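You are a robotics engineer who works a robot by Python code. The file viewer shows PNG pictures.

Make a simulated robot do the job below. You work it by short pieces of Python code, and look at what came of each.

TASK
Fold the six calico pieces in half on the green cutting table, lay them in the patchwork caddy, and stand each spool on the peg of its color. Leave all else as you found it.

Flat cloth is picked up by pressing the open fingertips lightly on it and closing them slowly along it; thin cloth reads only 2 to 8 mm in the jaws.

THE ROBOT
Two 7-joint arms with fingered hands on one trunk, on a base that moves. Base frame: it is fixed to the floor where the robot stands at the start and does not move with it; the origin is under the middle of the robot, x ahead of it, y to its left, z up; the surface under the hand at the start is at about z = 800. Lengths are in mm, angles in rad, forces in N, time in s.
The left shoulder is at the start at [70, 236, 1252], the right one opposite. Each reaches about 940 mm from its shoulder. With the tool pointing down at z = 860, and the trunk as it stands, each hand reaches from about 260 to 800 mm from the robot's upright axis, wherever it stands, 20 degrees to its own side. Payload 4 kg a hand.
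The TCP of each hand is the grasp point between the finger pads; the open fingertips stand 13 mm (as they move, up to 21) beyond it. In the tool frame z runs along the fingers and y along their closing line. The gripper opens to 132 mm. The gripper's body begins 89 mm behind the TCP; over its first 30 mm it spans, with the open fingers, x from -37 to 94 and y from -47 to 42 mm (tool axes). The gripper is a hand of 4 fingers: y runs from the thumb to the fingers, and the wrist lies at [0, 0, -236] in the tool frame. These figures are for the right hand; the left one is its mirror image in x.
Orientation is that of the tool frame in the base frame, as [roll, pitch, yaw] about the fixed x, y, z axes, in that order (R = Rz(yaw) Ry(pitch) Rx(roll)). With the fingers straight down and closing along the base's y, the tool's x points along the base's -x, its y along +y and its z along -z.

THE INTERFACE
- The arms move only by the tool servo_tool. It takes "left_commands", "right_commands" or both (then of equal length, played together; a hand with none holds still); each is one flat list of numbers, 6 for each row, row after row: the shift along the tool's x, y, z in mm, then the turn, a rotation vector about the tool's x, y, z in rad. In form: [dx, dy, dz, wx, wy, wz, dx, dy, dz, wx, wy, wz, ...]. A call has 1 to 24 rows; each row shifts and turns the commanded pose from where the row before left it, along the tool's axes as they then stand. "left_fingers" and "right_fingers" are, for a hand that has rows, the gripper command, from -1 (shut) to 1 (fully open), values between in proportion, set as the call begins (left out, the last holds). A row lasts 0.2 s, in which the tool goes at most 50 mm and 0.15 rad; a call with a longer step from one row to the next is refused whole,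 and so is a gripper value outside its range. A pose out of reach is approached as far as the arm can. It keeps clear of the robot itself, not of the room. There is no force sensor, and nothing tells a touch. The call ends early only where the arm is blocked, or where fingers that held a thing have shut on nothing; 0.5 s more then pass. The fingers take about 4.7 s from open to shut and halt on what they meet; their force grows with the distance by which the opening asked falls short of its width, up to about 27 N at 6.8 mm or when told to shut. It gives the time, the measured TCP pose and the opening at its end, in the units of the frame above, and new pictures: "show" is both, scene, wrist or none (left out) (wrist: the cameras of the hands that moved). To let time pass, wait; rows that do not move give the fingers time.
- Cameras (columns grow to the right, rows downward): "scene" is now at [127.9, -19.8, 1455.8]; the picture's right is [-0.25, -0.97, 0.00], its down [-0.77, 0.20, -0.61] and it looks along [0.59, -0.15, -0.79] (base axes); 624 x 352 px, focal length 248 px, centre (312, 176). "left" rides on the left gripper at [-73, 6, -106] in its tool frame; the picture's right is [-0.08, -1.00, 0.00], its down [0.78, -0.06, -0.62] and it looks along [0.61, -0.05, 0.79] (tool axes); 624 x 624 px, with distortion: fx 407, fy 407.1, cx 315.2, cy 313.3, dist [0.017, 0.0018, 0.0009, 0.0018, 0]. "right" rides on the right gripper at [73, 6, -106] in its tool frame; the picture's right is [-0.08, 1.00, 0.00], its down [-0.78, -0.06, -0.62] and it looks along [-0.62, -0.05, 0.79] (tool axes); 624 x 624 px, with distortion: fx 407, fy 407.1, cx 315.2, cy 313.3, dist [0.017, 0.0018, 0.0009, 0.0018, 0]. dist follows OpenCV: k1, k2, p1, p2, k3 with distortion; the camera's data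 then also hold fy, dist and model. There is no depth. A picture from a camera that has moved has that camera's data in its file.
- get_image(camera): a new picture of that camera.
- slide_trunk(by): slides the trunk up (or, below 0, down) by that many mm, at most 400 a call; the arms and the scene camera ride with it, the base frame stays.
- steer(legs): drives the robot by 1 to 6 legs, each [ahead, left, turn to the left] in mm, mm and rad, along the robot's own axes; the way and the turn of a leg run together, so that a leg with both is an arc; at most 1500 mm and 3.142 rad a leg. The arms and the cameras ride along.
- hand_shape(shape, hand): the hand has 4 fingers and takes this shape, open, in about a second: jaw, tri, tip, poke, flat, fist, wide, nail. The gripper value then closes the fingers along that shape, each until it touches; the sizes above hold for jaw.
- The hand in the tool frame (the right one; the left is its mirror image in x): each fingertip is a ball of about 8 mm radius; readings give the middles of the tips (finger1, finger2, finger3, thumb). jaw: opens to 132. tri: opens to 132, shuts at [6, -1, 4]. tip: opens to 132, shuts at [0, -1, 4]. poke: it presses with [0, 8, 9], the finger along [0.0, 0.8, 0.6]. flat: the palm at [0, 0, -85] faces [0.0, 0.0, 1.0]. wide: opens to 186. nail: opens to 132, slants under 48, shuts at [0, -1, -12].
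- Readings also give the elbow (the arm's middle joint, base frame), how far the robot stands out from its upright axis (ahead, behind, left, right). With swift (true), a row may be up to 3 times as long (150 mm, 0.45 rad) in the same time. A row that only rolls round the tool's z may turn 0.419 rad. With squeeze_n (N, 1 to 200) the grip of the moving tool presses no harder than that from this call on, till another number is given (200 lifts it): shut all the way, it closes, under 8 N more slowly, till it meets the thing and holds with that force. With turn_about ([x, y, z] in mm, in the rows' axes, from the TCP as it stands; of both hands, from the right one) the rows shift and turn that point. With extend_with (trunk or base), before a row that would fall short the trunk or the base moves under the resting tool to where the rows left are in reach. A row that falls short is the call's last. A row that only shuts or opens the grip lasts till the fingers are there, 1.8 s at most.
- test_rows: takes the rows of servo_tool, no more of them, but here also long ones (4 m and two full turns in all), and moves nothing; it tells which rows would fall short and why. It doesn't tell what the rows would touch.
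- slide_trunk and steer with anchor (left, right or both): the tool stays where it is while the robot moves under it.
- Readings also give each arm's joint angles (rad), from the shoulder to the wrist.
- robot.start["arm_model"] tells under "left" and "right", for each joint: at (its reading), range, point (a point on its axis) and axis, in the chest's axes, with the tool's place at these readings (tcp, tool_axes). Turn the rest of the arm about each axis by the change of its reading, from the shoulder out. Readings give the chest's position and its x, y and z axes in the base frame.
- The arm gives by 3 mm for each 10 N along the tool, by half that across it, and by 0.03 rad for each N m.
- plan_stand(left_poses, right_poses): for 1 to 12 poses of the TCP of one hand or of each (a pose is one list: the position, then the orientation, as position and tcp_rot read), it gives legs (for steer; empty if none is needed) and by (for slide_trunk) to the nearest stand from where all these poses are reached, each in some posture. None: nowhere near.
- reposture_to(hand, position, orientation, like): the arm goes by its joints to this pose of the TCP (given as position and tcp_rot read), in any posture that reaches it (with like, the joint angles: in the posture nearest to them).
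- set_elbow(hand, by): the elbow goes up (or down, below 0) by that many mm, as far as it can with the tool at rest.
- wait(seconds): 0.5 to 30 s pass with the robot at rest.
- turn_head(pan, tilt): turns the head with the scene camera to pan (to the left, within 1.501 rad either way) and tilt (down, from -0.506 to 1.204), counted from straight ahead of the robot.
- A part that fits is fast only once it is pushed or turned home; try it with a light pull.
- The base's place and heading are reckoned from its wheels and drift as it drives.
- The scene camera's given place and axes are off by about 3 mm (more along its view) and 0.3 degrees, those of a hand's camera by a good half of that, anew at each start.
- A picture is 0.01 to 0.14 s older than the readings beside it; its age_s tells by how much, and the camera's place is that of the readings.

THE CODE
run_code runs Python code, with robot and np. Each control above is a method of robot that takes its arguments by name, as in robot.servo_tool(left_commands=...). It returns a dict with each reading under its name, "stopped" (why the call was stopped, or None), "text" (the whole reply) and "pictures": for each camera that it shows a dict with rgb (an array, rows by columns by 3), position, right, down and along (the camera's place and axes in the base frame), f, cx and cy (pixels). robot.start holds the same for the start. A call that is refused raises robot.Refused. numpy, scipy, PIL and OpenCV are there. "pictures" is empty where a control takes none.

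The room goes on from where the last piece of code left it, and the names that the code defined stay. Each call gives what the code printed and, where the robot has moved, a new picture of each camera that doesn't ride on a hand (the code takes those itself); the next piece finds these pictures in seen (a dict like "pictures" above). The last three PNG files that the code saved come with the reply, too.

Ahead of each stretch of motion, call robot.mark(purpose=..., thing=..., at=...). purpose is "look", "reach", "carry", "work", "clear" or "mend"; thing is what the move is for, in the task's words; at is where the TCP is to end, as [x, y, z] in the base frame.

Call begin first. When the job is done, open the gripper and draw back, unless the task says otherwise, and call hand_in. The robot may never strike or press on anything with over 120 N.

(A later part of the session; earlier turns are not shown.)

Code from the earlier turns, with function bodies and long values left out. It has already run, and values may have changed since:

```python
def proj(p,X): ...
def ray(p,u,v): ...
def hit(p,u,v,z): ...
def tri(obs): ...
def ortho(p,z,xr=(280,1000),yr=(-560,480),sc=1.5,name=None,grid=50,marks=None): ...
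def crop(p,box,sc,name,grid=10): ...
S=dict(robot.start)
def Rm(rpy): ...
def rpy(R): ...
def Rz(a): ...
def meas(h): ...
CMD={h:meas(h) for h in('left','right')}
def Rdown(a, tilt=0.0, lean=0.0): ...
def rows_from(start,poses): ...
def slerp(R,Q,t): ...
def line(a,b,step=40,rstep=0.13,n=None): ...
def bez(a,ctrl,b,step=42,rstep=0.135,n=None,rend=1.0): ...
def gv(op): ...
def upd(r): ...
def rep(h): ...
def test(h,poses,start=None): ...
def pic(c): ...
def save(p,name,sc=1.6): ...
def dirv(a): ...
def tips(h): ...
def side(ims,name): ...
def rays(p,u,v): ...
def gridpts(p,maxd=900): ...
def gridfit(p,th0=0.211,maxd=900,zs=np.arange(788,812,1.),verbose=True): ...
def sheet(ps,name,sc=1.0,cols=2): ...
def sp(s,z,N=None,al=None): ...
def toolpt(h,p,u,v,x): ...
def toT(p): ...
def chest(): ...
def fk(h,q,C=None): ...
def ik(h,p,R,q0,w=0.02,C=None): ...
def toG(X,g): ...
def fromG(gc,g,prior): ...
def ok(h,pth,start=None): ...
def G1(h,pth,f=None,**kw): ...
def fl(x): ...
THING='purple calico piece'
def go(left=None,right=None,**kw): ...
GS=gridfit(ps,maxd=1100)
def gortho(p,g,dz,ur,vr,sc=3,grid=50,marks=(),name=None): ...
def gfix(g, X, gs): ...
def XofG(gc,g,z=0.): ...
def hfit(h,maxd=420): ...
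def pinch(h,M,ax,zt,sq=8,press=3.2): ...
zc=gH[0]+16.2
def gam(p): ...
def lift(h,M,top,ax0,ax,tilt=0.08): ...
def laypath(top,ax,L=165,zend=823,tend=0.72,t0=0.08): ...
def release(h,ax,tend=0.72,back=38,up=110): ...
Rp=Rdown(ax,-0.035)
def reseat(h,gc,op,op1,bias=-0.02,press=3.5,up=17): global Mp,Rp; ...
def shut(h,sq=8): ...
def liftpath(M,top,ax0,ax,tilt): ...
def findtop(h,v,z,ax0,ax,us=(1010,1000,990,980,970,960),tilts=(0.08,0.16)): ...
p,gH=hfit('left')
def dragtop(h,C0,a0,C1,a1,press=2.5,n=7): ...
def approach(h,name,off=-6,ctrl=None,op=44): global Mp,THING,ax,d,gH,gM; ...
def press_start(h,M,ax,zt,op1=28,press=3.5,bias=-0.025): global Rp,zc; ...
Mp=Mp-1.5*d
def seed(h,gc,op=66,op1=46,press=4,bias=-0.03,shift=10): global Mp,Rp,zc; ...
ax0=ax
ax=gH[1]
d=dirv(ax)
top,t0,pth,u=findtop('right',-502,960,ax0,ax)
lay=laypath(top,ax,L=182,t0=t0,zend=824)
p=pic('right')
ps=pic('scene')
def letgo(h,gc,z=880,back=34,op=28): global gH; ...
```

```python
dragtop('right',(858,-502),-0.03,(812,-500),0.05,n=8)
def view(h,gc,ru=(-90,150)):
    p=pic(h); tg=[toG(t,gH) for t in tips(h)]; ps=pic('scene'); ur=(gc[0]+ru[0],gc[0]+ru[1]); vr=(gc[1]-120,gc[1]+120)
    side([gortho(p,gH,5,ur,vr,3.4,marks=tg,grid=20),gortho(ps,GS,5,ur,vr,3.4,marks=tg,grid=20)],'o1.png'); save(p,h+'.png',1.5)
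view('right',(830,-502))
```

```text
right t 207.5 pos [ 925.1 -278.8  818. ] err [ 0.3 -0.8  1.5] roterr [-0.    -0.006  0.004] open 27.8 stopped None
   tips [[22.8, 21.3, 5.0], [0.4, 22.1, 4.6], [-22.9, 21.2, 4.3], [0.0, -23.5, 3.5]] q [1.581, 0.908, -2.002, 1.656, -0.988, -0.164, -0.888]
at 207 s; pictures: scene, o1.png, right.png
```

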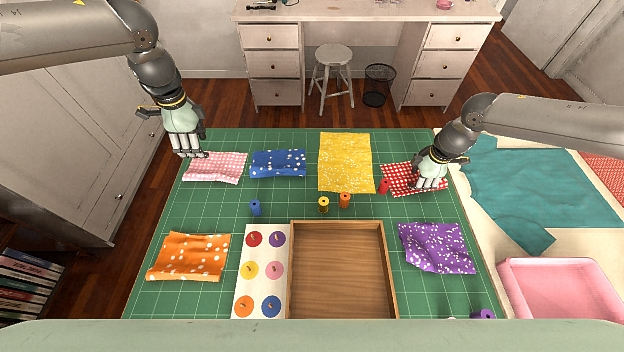

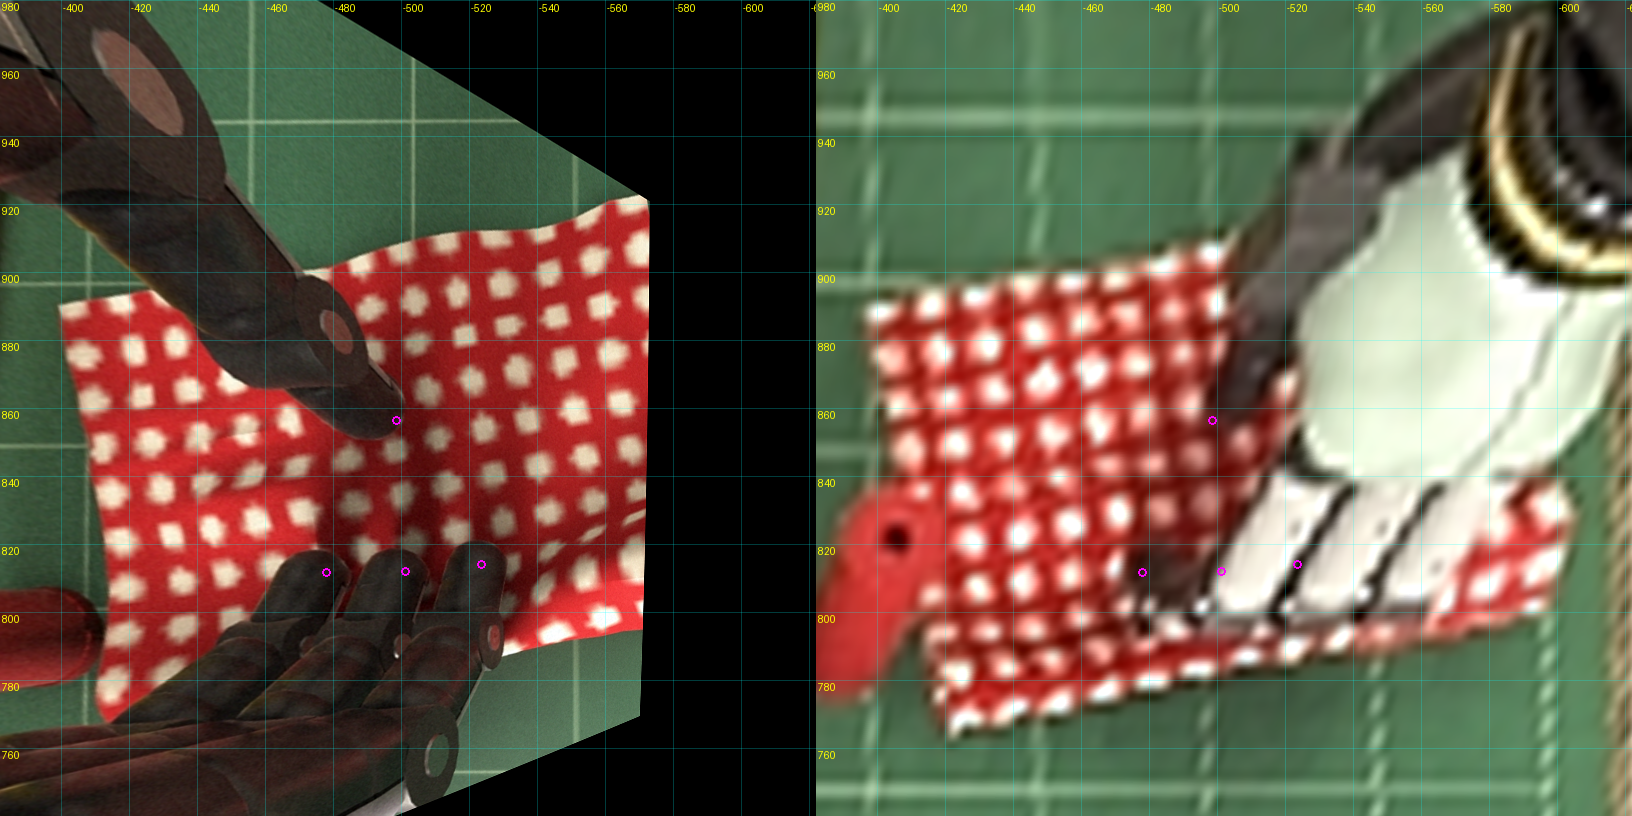

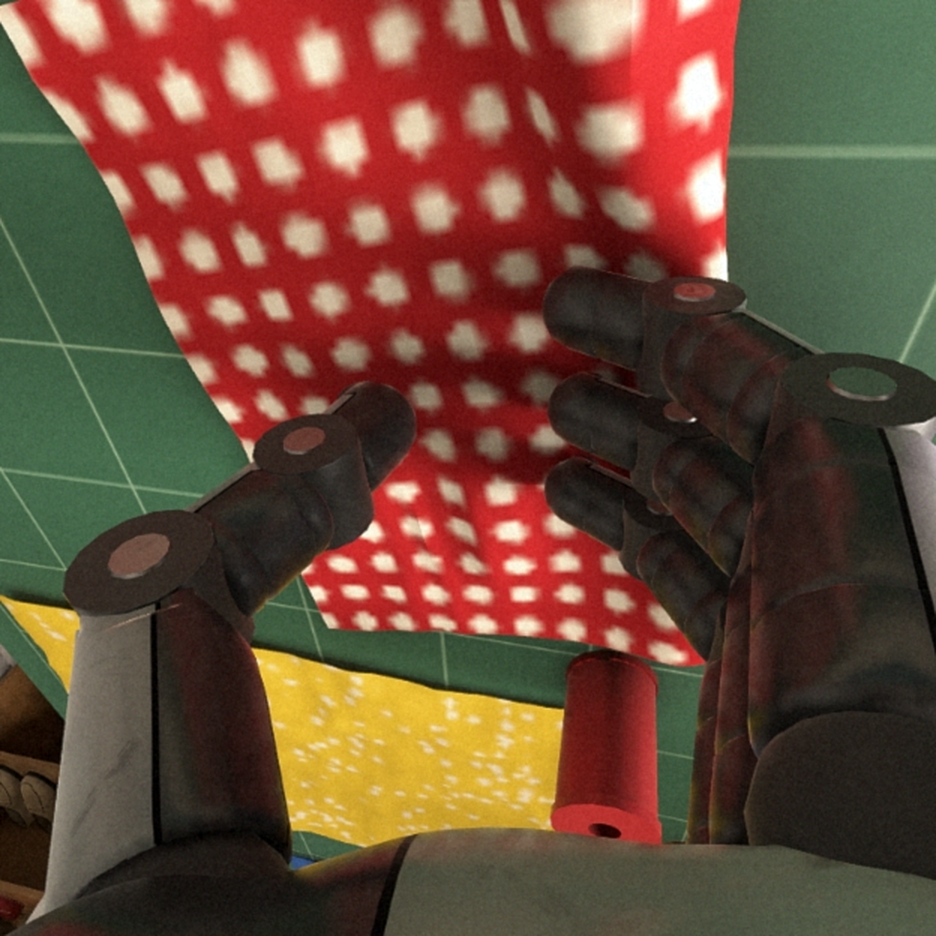

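```python
c0=CMD['right'][0].copy(); R=CMD['right'][1]
robot.mark(purpose='clear',thing=THING,at=fl(c0+[0,0,60]))
G1('right',[(c0+[0,0,10],R),(c0+[0,0,35],R)],quiet=True)
approach('right','yellow',off=0,ctrl=[c0+[0,0,115],[965,-60,925]],op=72)
```

```text
right t 211.5 pos [961.7 -52.1 855. ] err [-1.3 -0.5  0. ] roterr [-0.003 -0.005  0.004] open 71.5 stopped None
   tips [[22.9, 44.1, 4.8], [-0.7, 43.6, 5.3], [-22.8, 44.5, 4.7], [0.5, -44.7, 3.8]] q [1.6, 0.112, -2.046, 0.866, -1.232, 0.333, -0.714]
n 2736 z,th,u0,v0 [797.617   0.217  10.132 -21.398] med res 0.54
corr [-4.002 -1.628  0.   ] dth -0.009766848093348185
at 212 s; pictures: scene, o1.png, right.png
```

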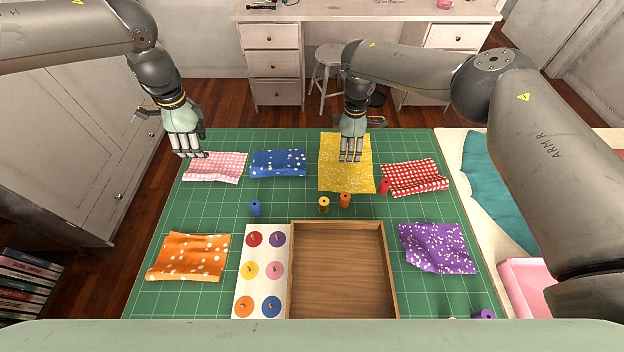

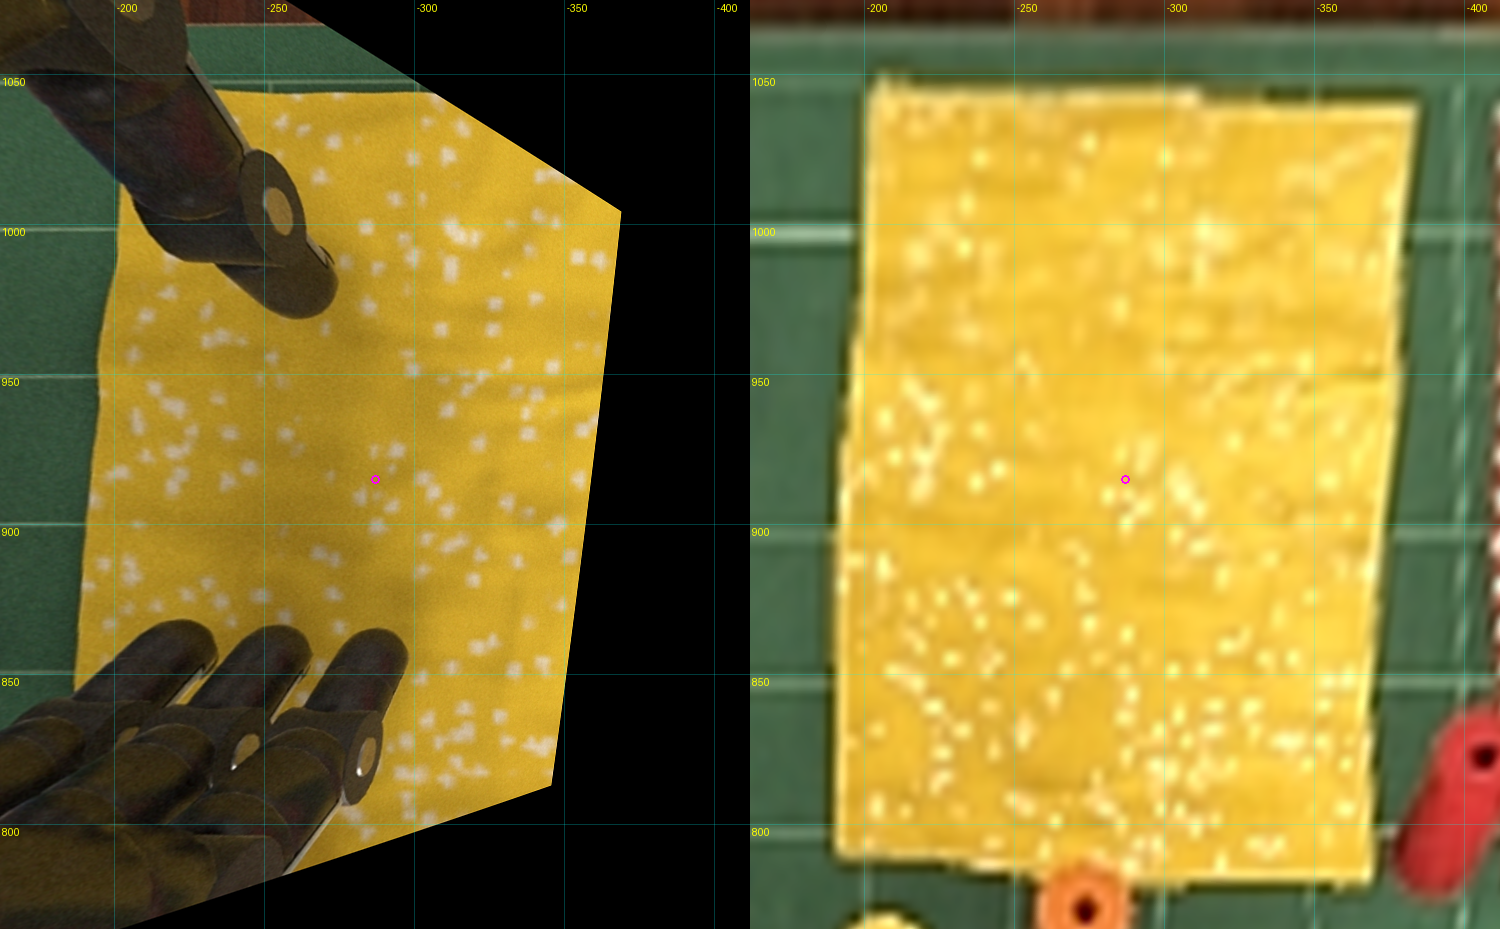

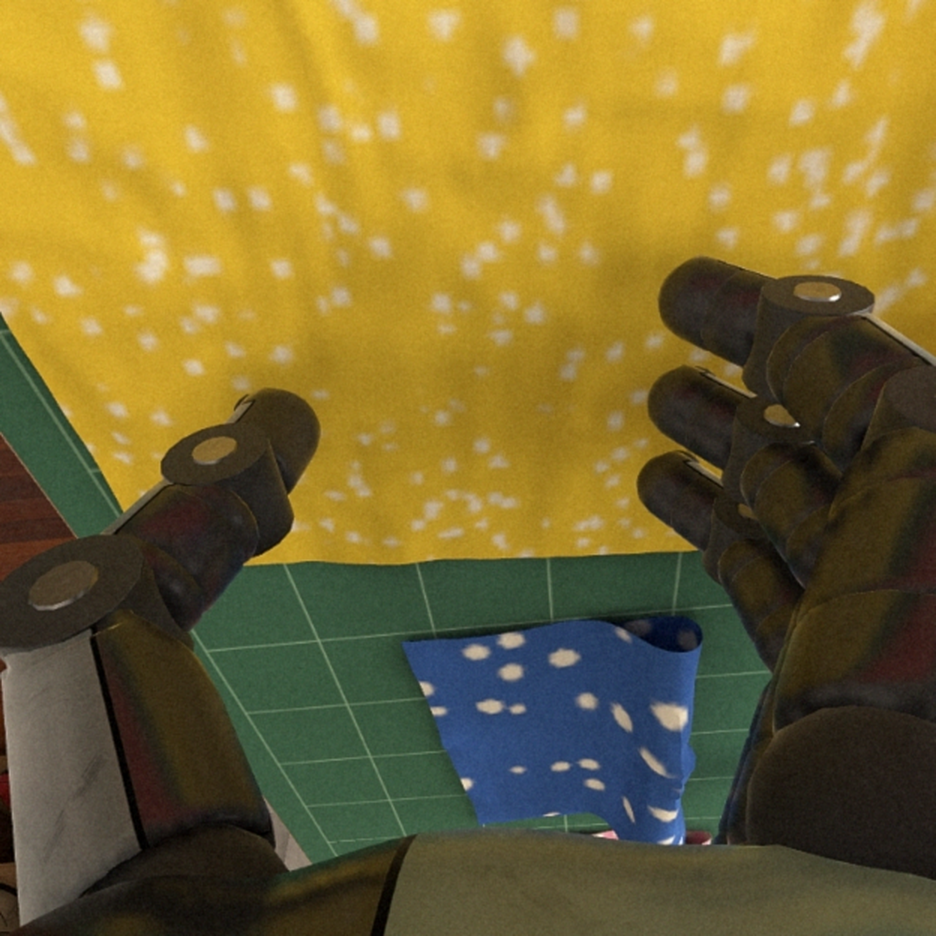

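```python
ax+=gH[1]-GS[1]; d=dirv(ax)
seed('right',(914,-286),op=72,op1=42,press=5.5,bias=-0.012,shift=0)
```

```text
right t 212.7 pos [957.  -53.2 813.5] err [-0.9 -0.5  5.4] roterr [-0.004 -0.002  0.001] open 71.2 stopped None
   tips [[22.9, 44.1, 4.8], [-0.7, 43.6, 5.3], [-22.8, 44.5, 4.7], [0.5, -45.5, 3.8]] q [1.525, 0.103, -2.056, 0.838, -1.171, 0.288, -0.7]
right t 214.8 pos [954.4 -53.4 813. ] err [-3.5 -0.7  4.9] roterr [-0.009  0.006 -0.003] open 29.8 stopped None
   tips [[22.4, 27.8, 5.4], [0.2, 18.9, 4.7], [-23.6, 19.0, 4.7], [0.3, -19.0, 1.6]] q [1.524, 0.094, -2.059, 0.826, -1.18, 0.298, -0.7]
[array([ 881.263, -306.712]), array([ 891.489, -285.082]), array([ 892.815, -261.319]), array([ 929.37 , -287.436])]
at 215 s; pictures: scene, right.png, o1.png
```

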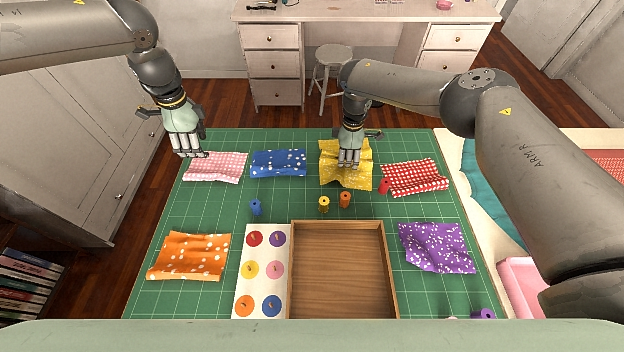

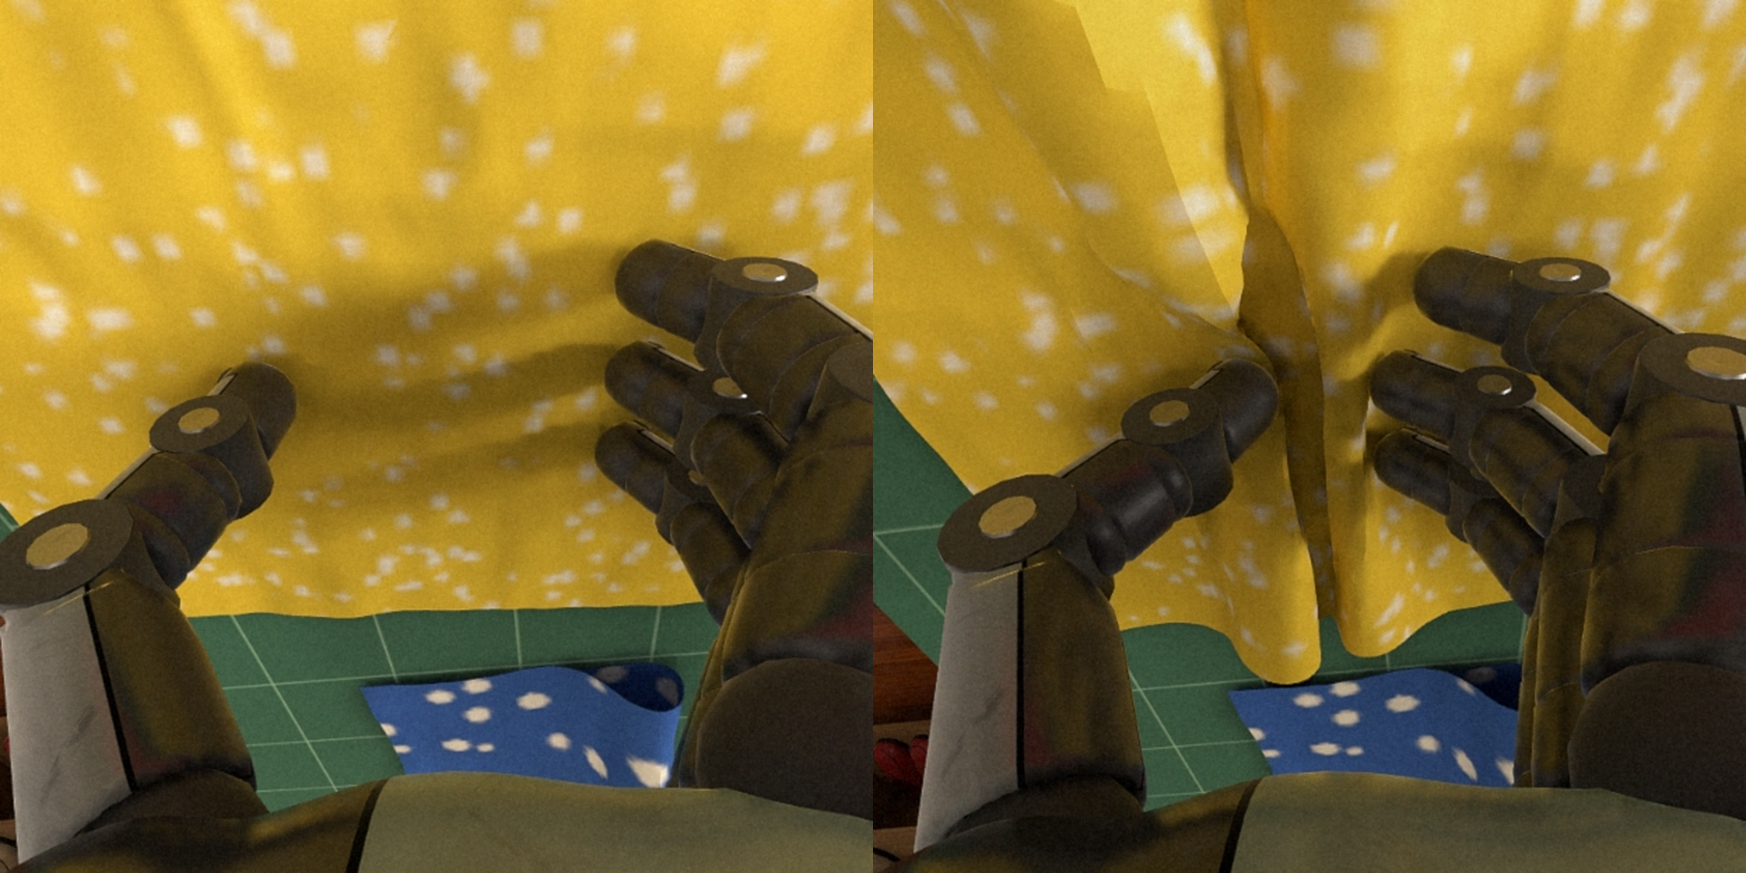

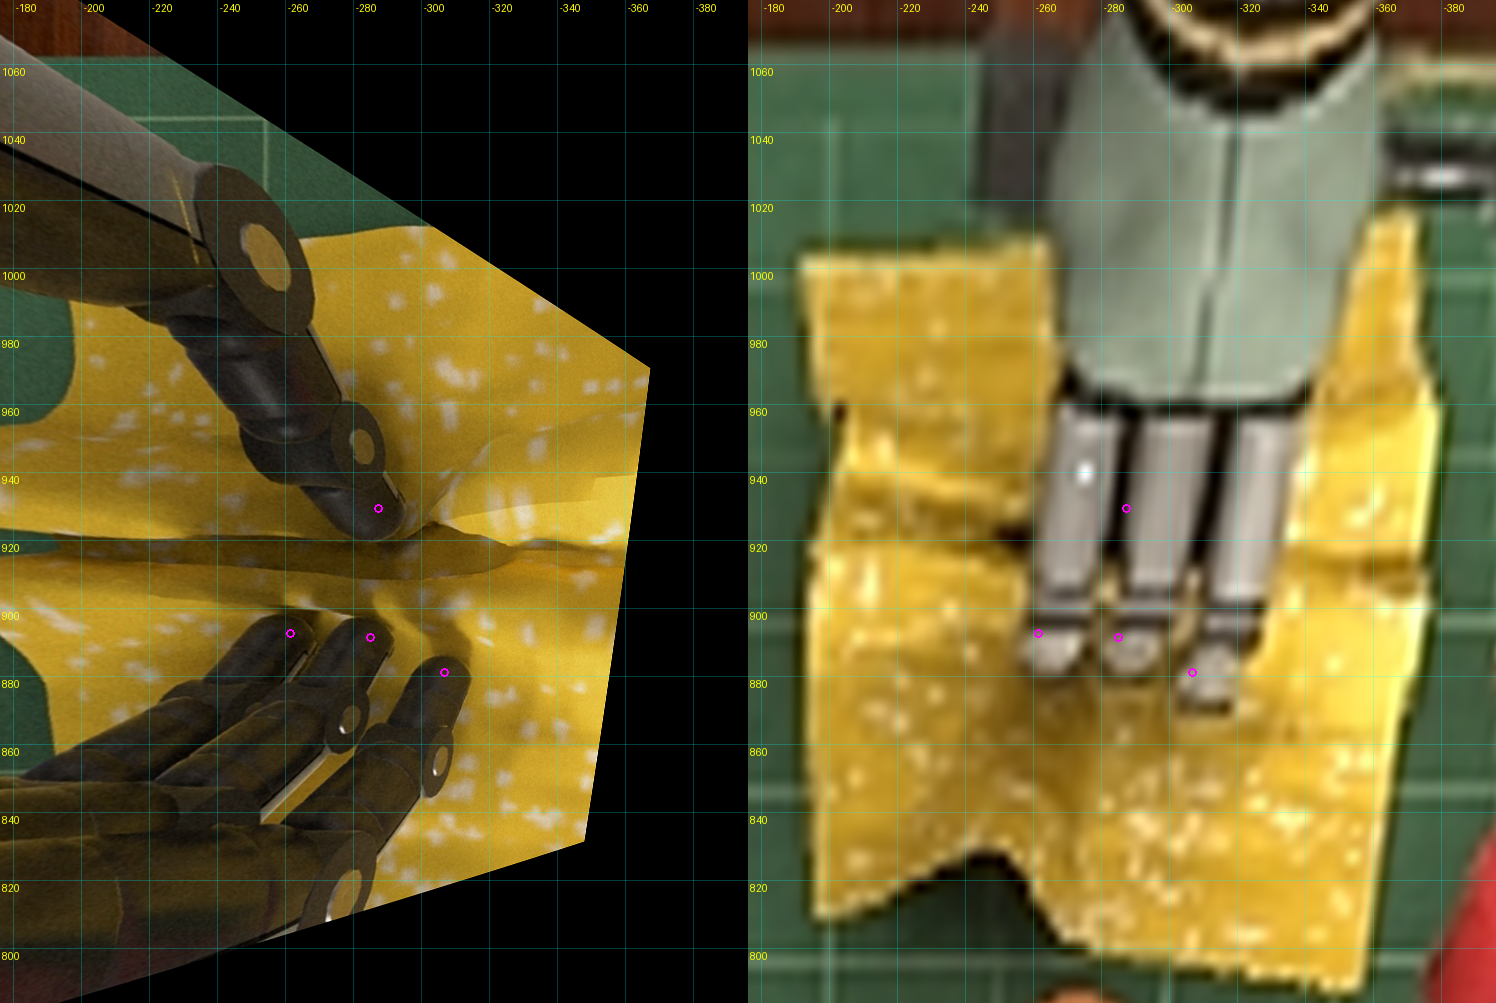

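```python
robot.mark(purpose='mend',thing=THING,at=fl(Mp+[0,0,zc-4]))
go(right=[(Mp+[0,0,zc-4],Rdown(ax,-0.005))]*5,rf=70)
view('right',(914,-286),ru=(-150,150))
```

```text
right t 216.3 pos [957.6 -52.9 813.4] err [-0.3 -0.2  3.8] roterr [-0.001  0.004  0.006] open 75.0 stopped None
   tips [[23.3, 48.5, 5.5], [-0.1, 47.9, 5.8], [-23.1, 48.2, 4.9], [0.1, -45.4, 3.2]] q [1.529, 0.11, -2.053, 0.85, -1.168, 0.283, -0.7]
at 216 s; pictures: scene, o1.png, right.png
```

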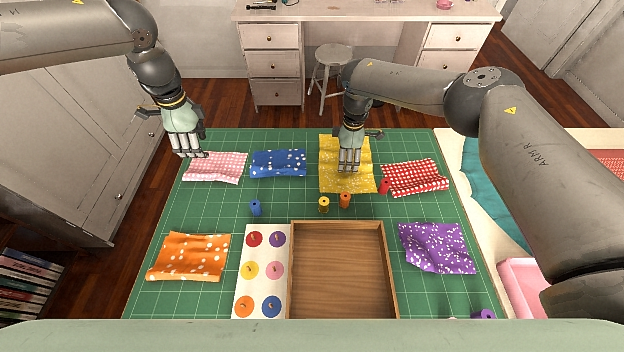

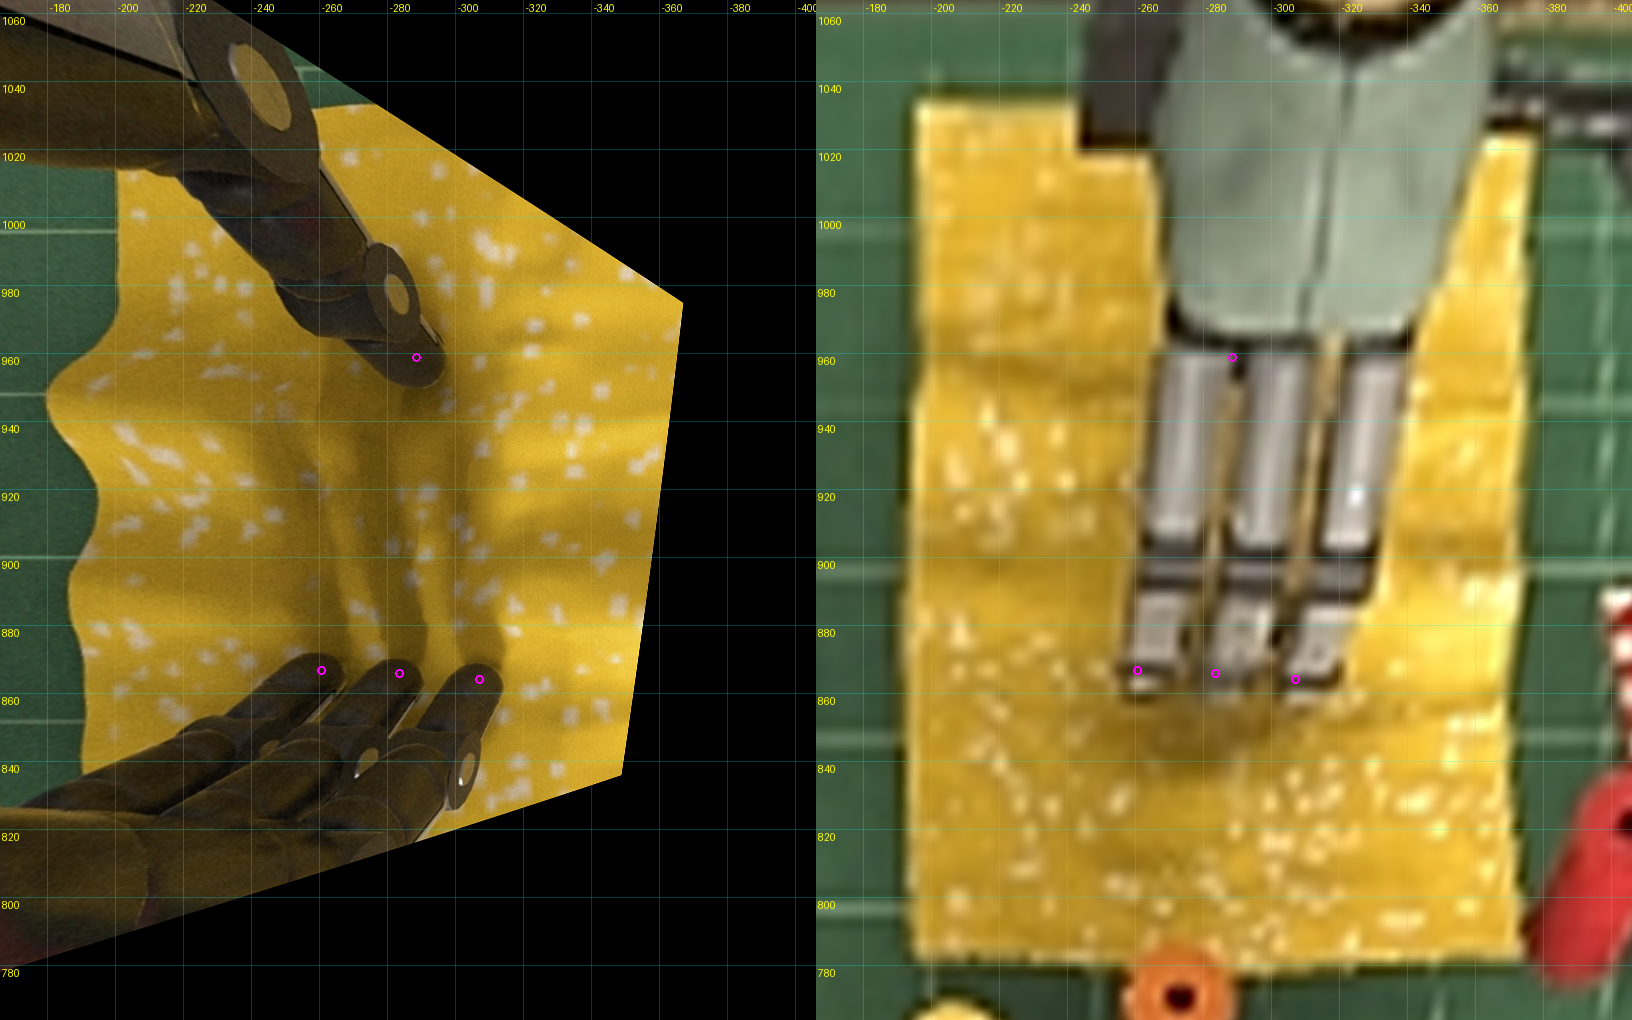

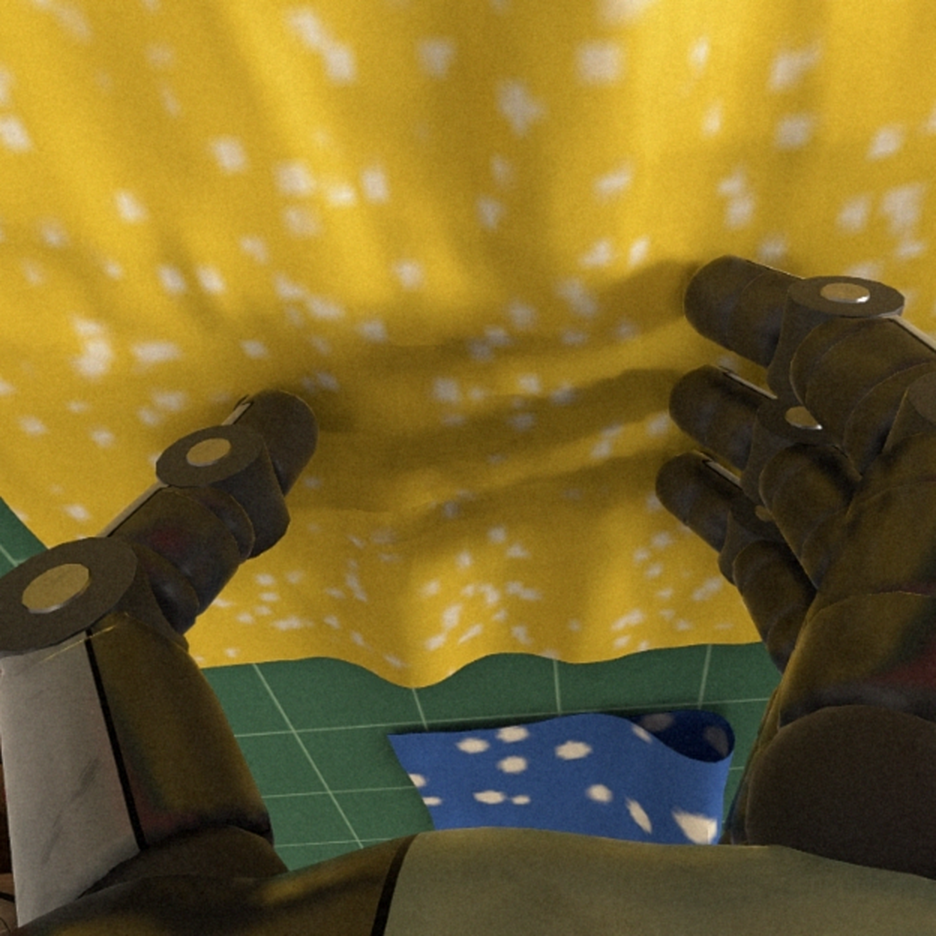

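```python
robot.mark(purpose='mend',thing=THING,at=fl(XofG((899,-285),gH,810)))
reseat('right',(899,-285),47,24,bias=-0.012,press=5,up=10)
```

```text
STOPPED stopped in row 2 (right hand): the held thing left the tool; the commanded pose is now the measured one
time: 217.2
left_position: [786.4, 345.0, 960.4]
left_tcp_rot: [-3.088, 0.002, -1.341]
left_opening: 44.2
left_shape: jaw
left_fingertips: [[-23.5, 29.7, 5.7], [-0.4, 29.6, 4.6], [23.0, 30.4, 4.8], [0.2, -31.2, 3.3]]
left_joint angles: [1.943, 0.778, -2.084, 1.618, -1.272, 0.206, -0.757]
left_elbow: [503.0, 432.1, 1337.0]
right_position: [953.5, -54.0, 823.6]
right_tcp_rot: [3.133, -0.002, -1.405]
right_opening: 53.2
right_shape: jaw
right_fingertips: [[23.1, 35.5, 5.2], [-0.5, 34.8, 5.4], [-23.1, 36.3, 5.1], [-0.4, -35.0, 4.7]]
right_joint angles: [1.55, 0.136, -2.033, 0.908, -1.185, 0.267, -0.679]
right_elbow: [755.8, -242.0, 1232.9]
right joints allow a turn about the tool's z of: [4.014, -2.618]
trunk travel left (down, up): [-734.0, 206.0]
robot x, y, heading: [292.8, -91.2, 0.228]
stands out: [730.0, 290.0, 540.0, 340.0]
chest position: [296.6, -87.3, 1253.9]
chest axes: [[0.9738, 0.2272, -0.0042], [-0.2272, 0.9738, -0.0009], [0.0039, 0.0018, 1.0]]
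head pan, tilt: [0.0, 0.949]
stopped in row 2 (right hand): the held thing left the tool; the commanded pose is now the measured one
right t 218.8 pos [943.6 -55.7 814.1] err [ 0.6 -0.8  5.5] roterr [-0.003 -0.007  0.005] open 47.0 stopped None
   tips [[22.9, 32.5, 5.3], [-0.1, 32.0, 5.2], [-23.1, 30.8, 4.3], [-0.2, -33.0, 3.4]] q [1.534, 0.157, -2.021, 0.958, -1.173, 0.227, -0.653]
right t 219.9 pos [940.7 -55.2 811.3] err [-2.3 -0.3  2.7] roterr [-0.002  0.003  0.008] open 25.5 stopped None
   tips [[22.9, 16.2, 1.7], [-0.4, 20.9, 3.0], [-23.3, 15.2, 2.3], [0.0, -8.2, -2.3]] q [1.531, 0.154, -2.023, 0.951, -1.175, 0.236, -0.656]
at 220 s; pictures: scene, right.png
```

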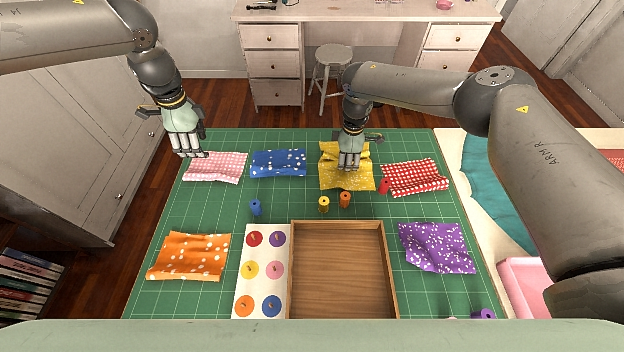

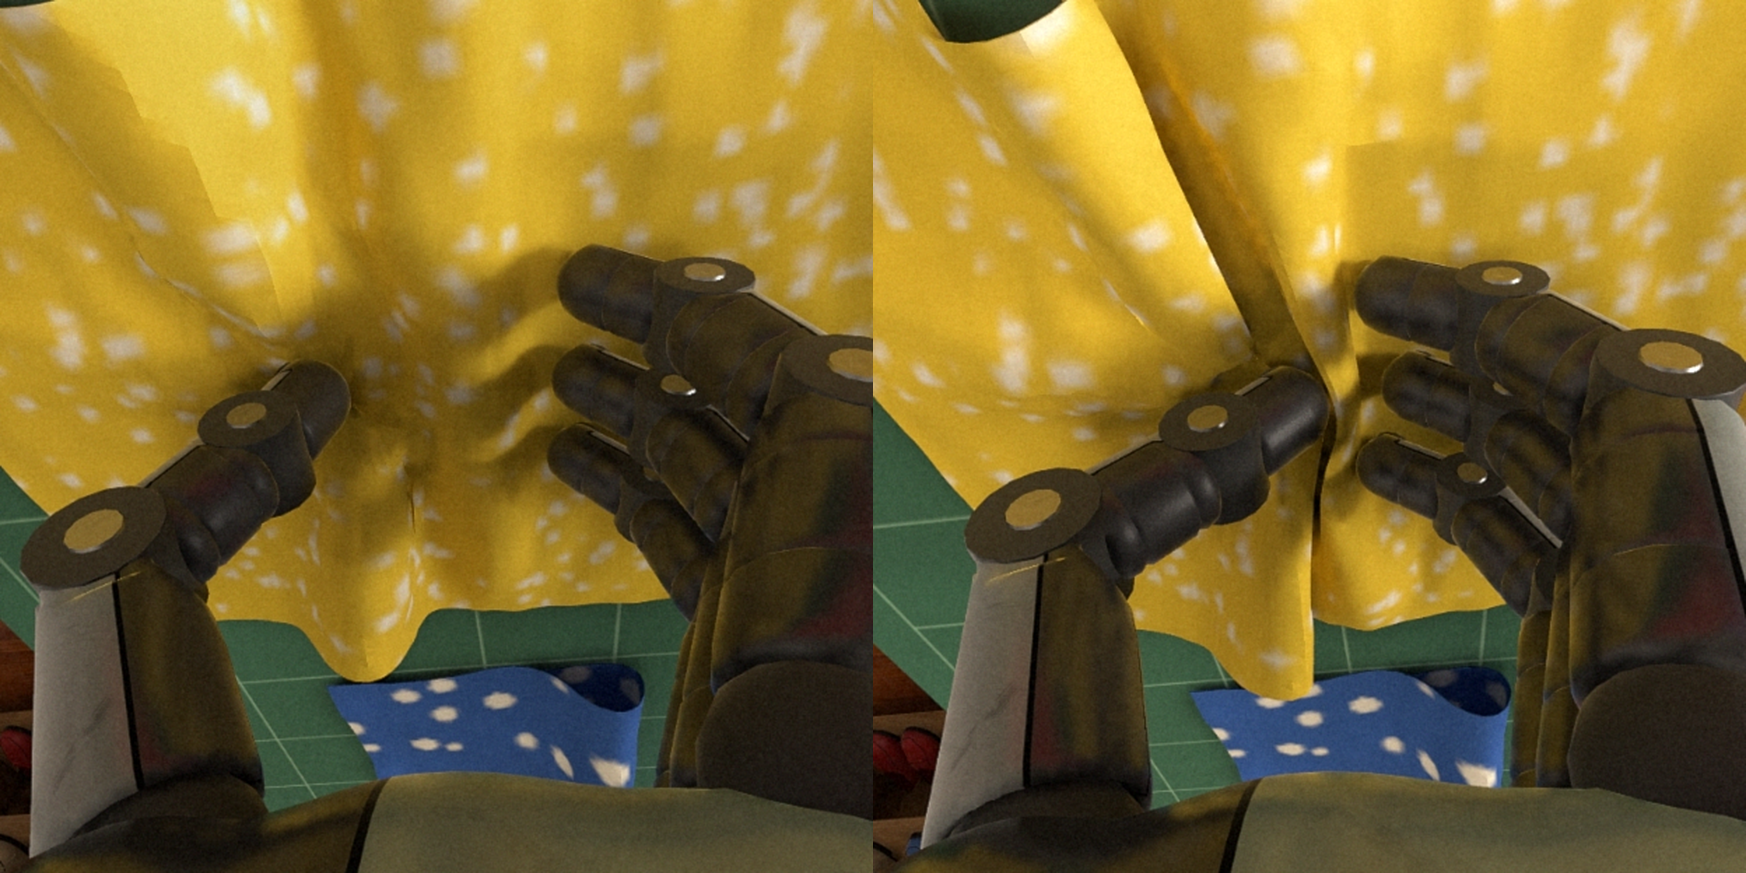

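```python
robot.mark(purpose='mend',thing=THING,at=fl(Mp+12*d+[0,0,zc+26]))
G1('right',[(Mp+[0,0,zc+4],Rp),(Mp+3*d+[0,0,zc+16],Rp),(Mp+12*d+[0,0,zc+28],Rp)],42)
view('right',(914,-286),ru=(-150,150))
```

```text
right t 221.2 pos [955.3 -53.  842.3] err [ 0.5 -0.   0.7] roterr [-0.003  0.    -0.003] open 42.0 stopped None
   tips [[22.6, 28.5, 4.9], [0.0, 28.8, 4.5], [-23.0, 29.6, 5.5], [-0.7, -30.1, 3.8]] q [1.578, 0.14, -2.016, 0.918, -1.22, 0.276, -0.675]
at 221 s; pictures: scene, o1.png, right.png
```

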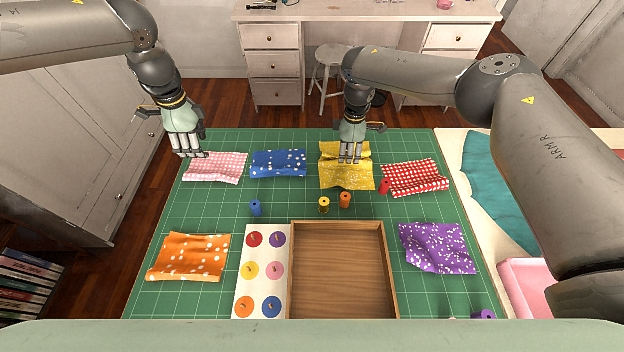

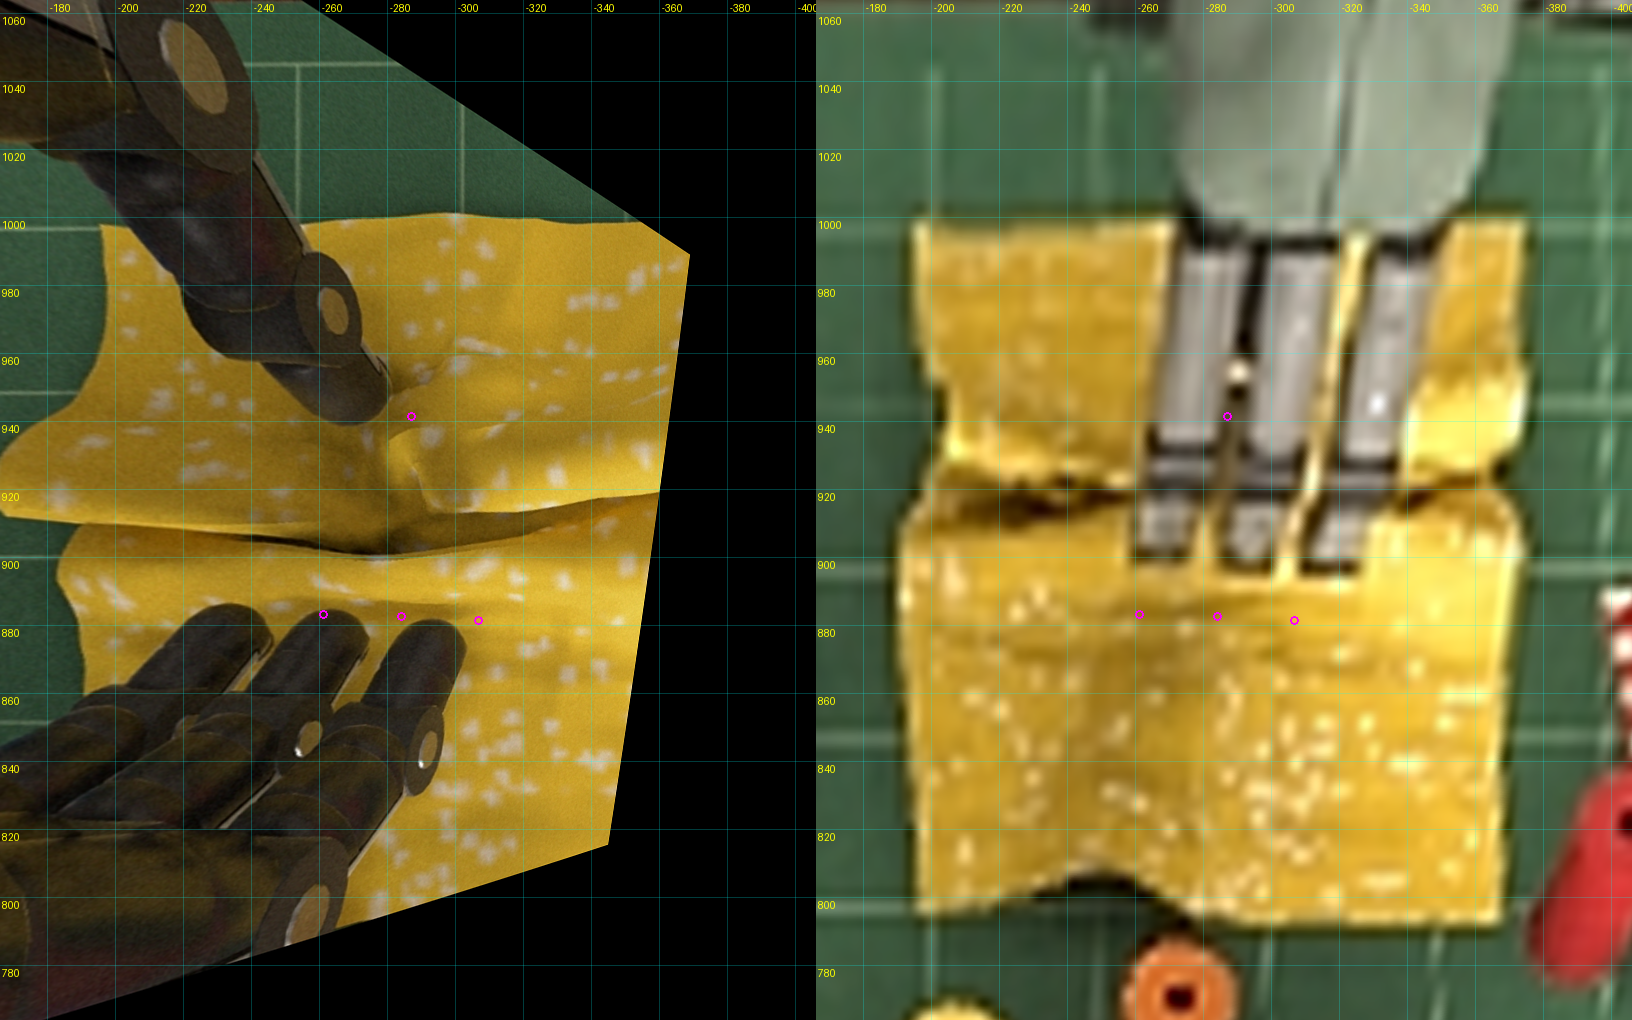

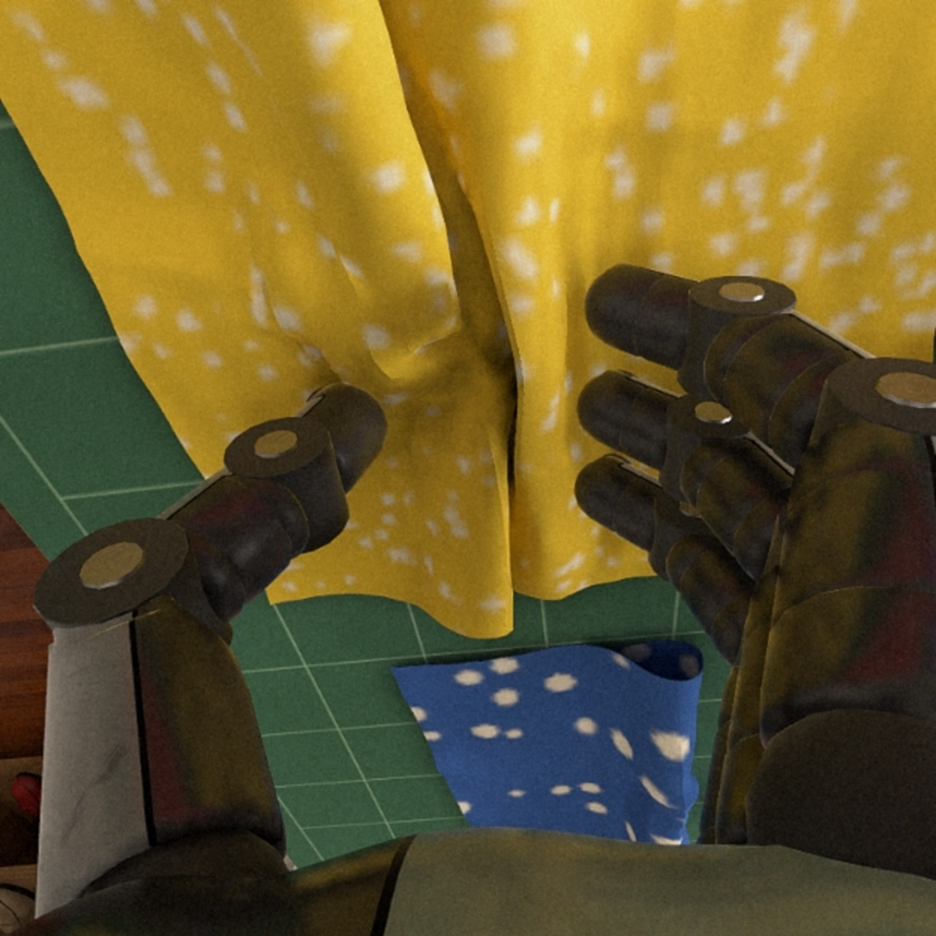

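```python
Mp=XofG((923,-282),gH); Rp=Rdown(ax,-0.012)
robot.mark(purpose='reach',thing=THING,at=fl(Mp+[0,0,zc-4]))
G1('right',[(Mp+[0,0,z],Rp) for z in (zc+22,zc+10,zc+2,zc-4)])
ims=[pic('right')]
robot.mark(purpose='work',thing=THING,at=fl(Mp+[0,0,zc]))
go(right=[(Mp+[0,0,zc-4],Rp)],rf=20); ims.append(pic('right'))
sheet(ims,'right.png',1.4,2)
```

```text
right t 222.4 pos [967.3 -46.4 813.8] err [1.5 0.4 4.2] roterr [-0.001 -0.006 -0.004] open 42.2 stopped None
   tips [[22.6, 28.5, 4.9], [0.0, 28.8, 4.5], [-23.0, 29.6, 5.5], [0.1, -28.9, 3.5]] q [1.511, 0.047, -2.075, 0.724, -1.178, 0.332, -0.74]
right t 223.9 pos [965.8 -46.  811.2] err [0.  0.8 1.6] roterr [-0.004  0.002 -0.003] open 17.0 stopped None
   tips [[23.5, 11.7, 2.3], [0.1, 11.8, 3.7], [-23.4, 10.1, 1.9], [0.0, -6.0, -2.5]] q [1.508, 0.042, -2.079, 0.716, -1.18, 0.339, -0.744]
at 224 s; pictures: scene, right.png
```

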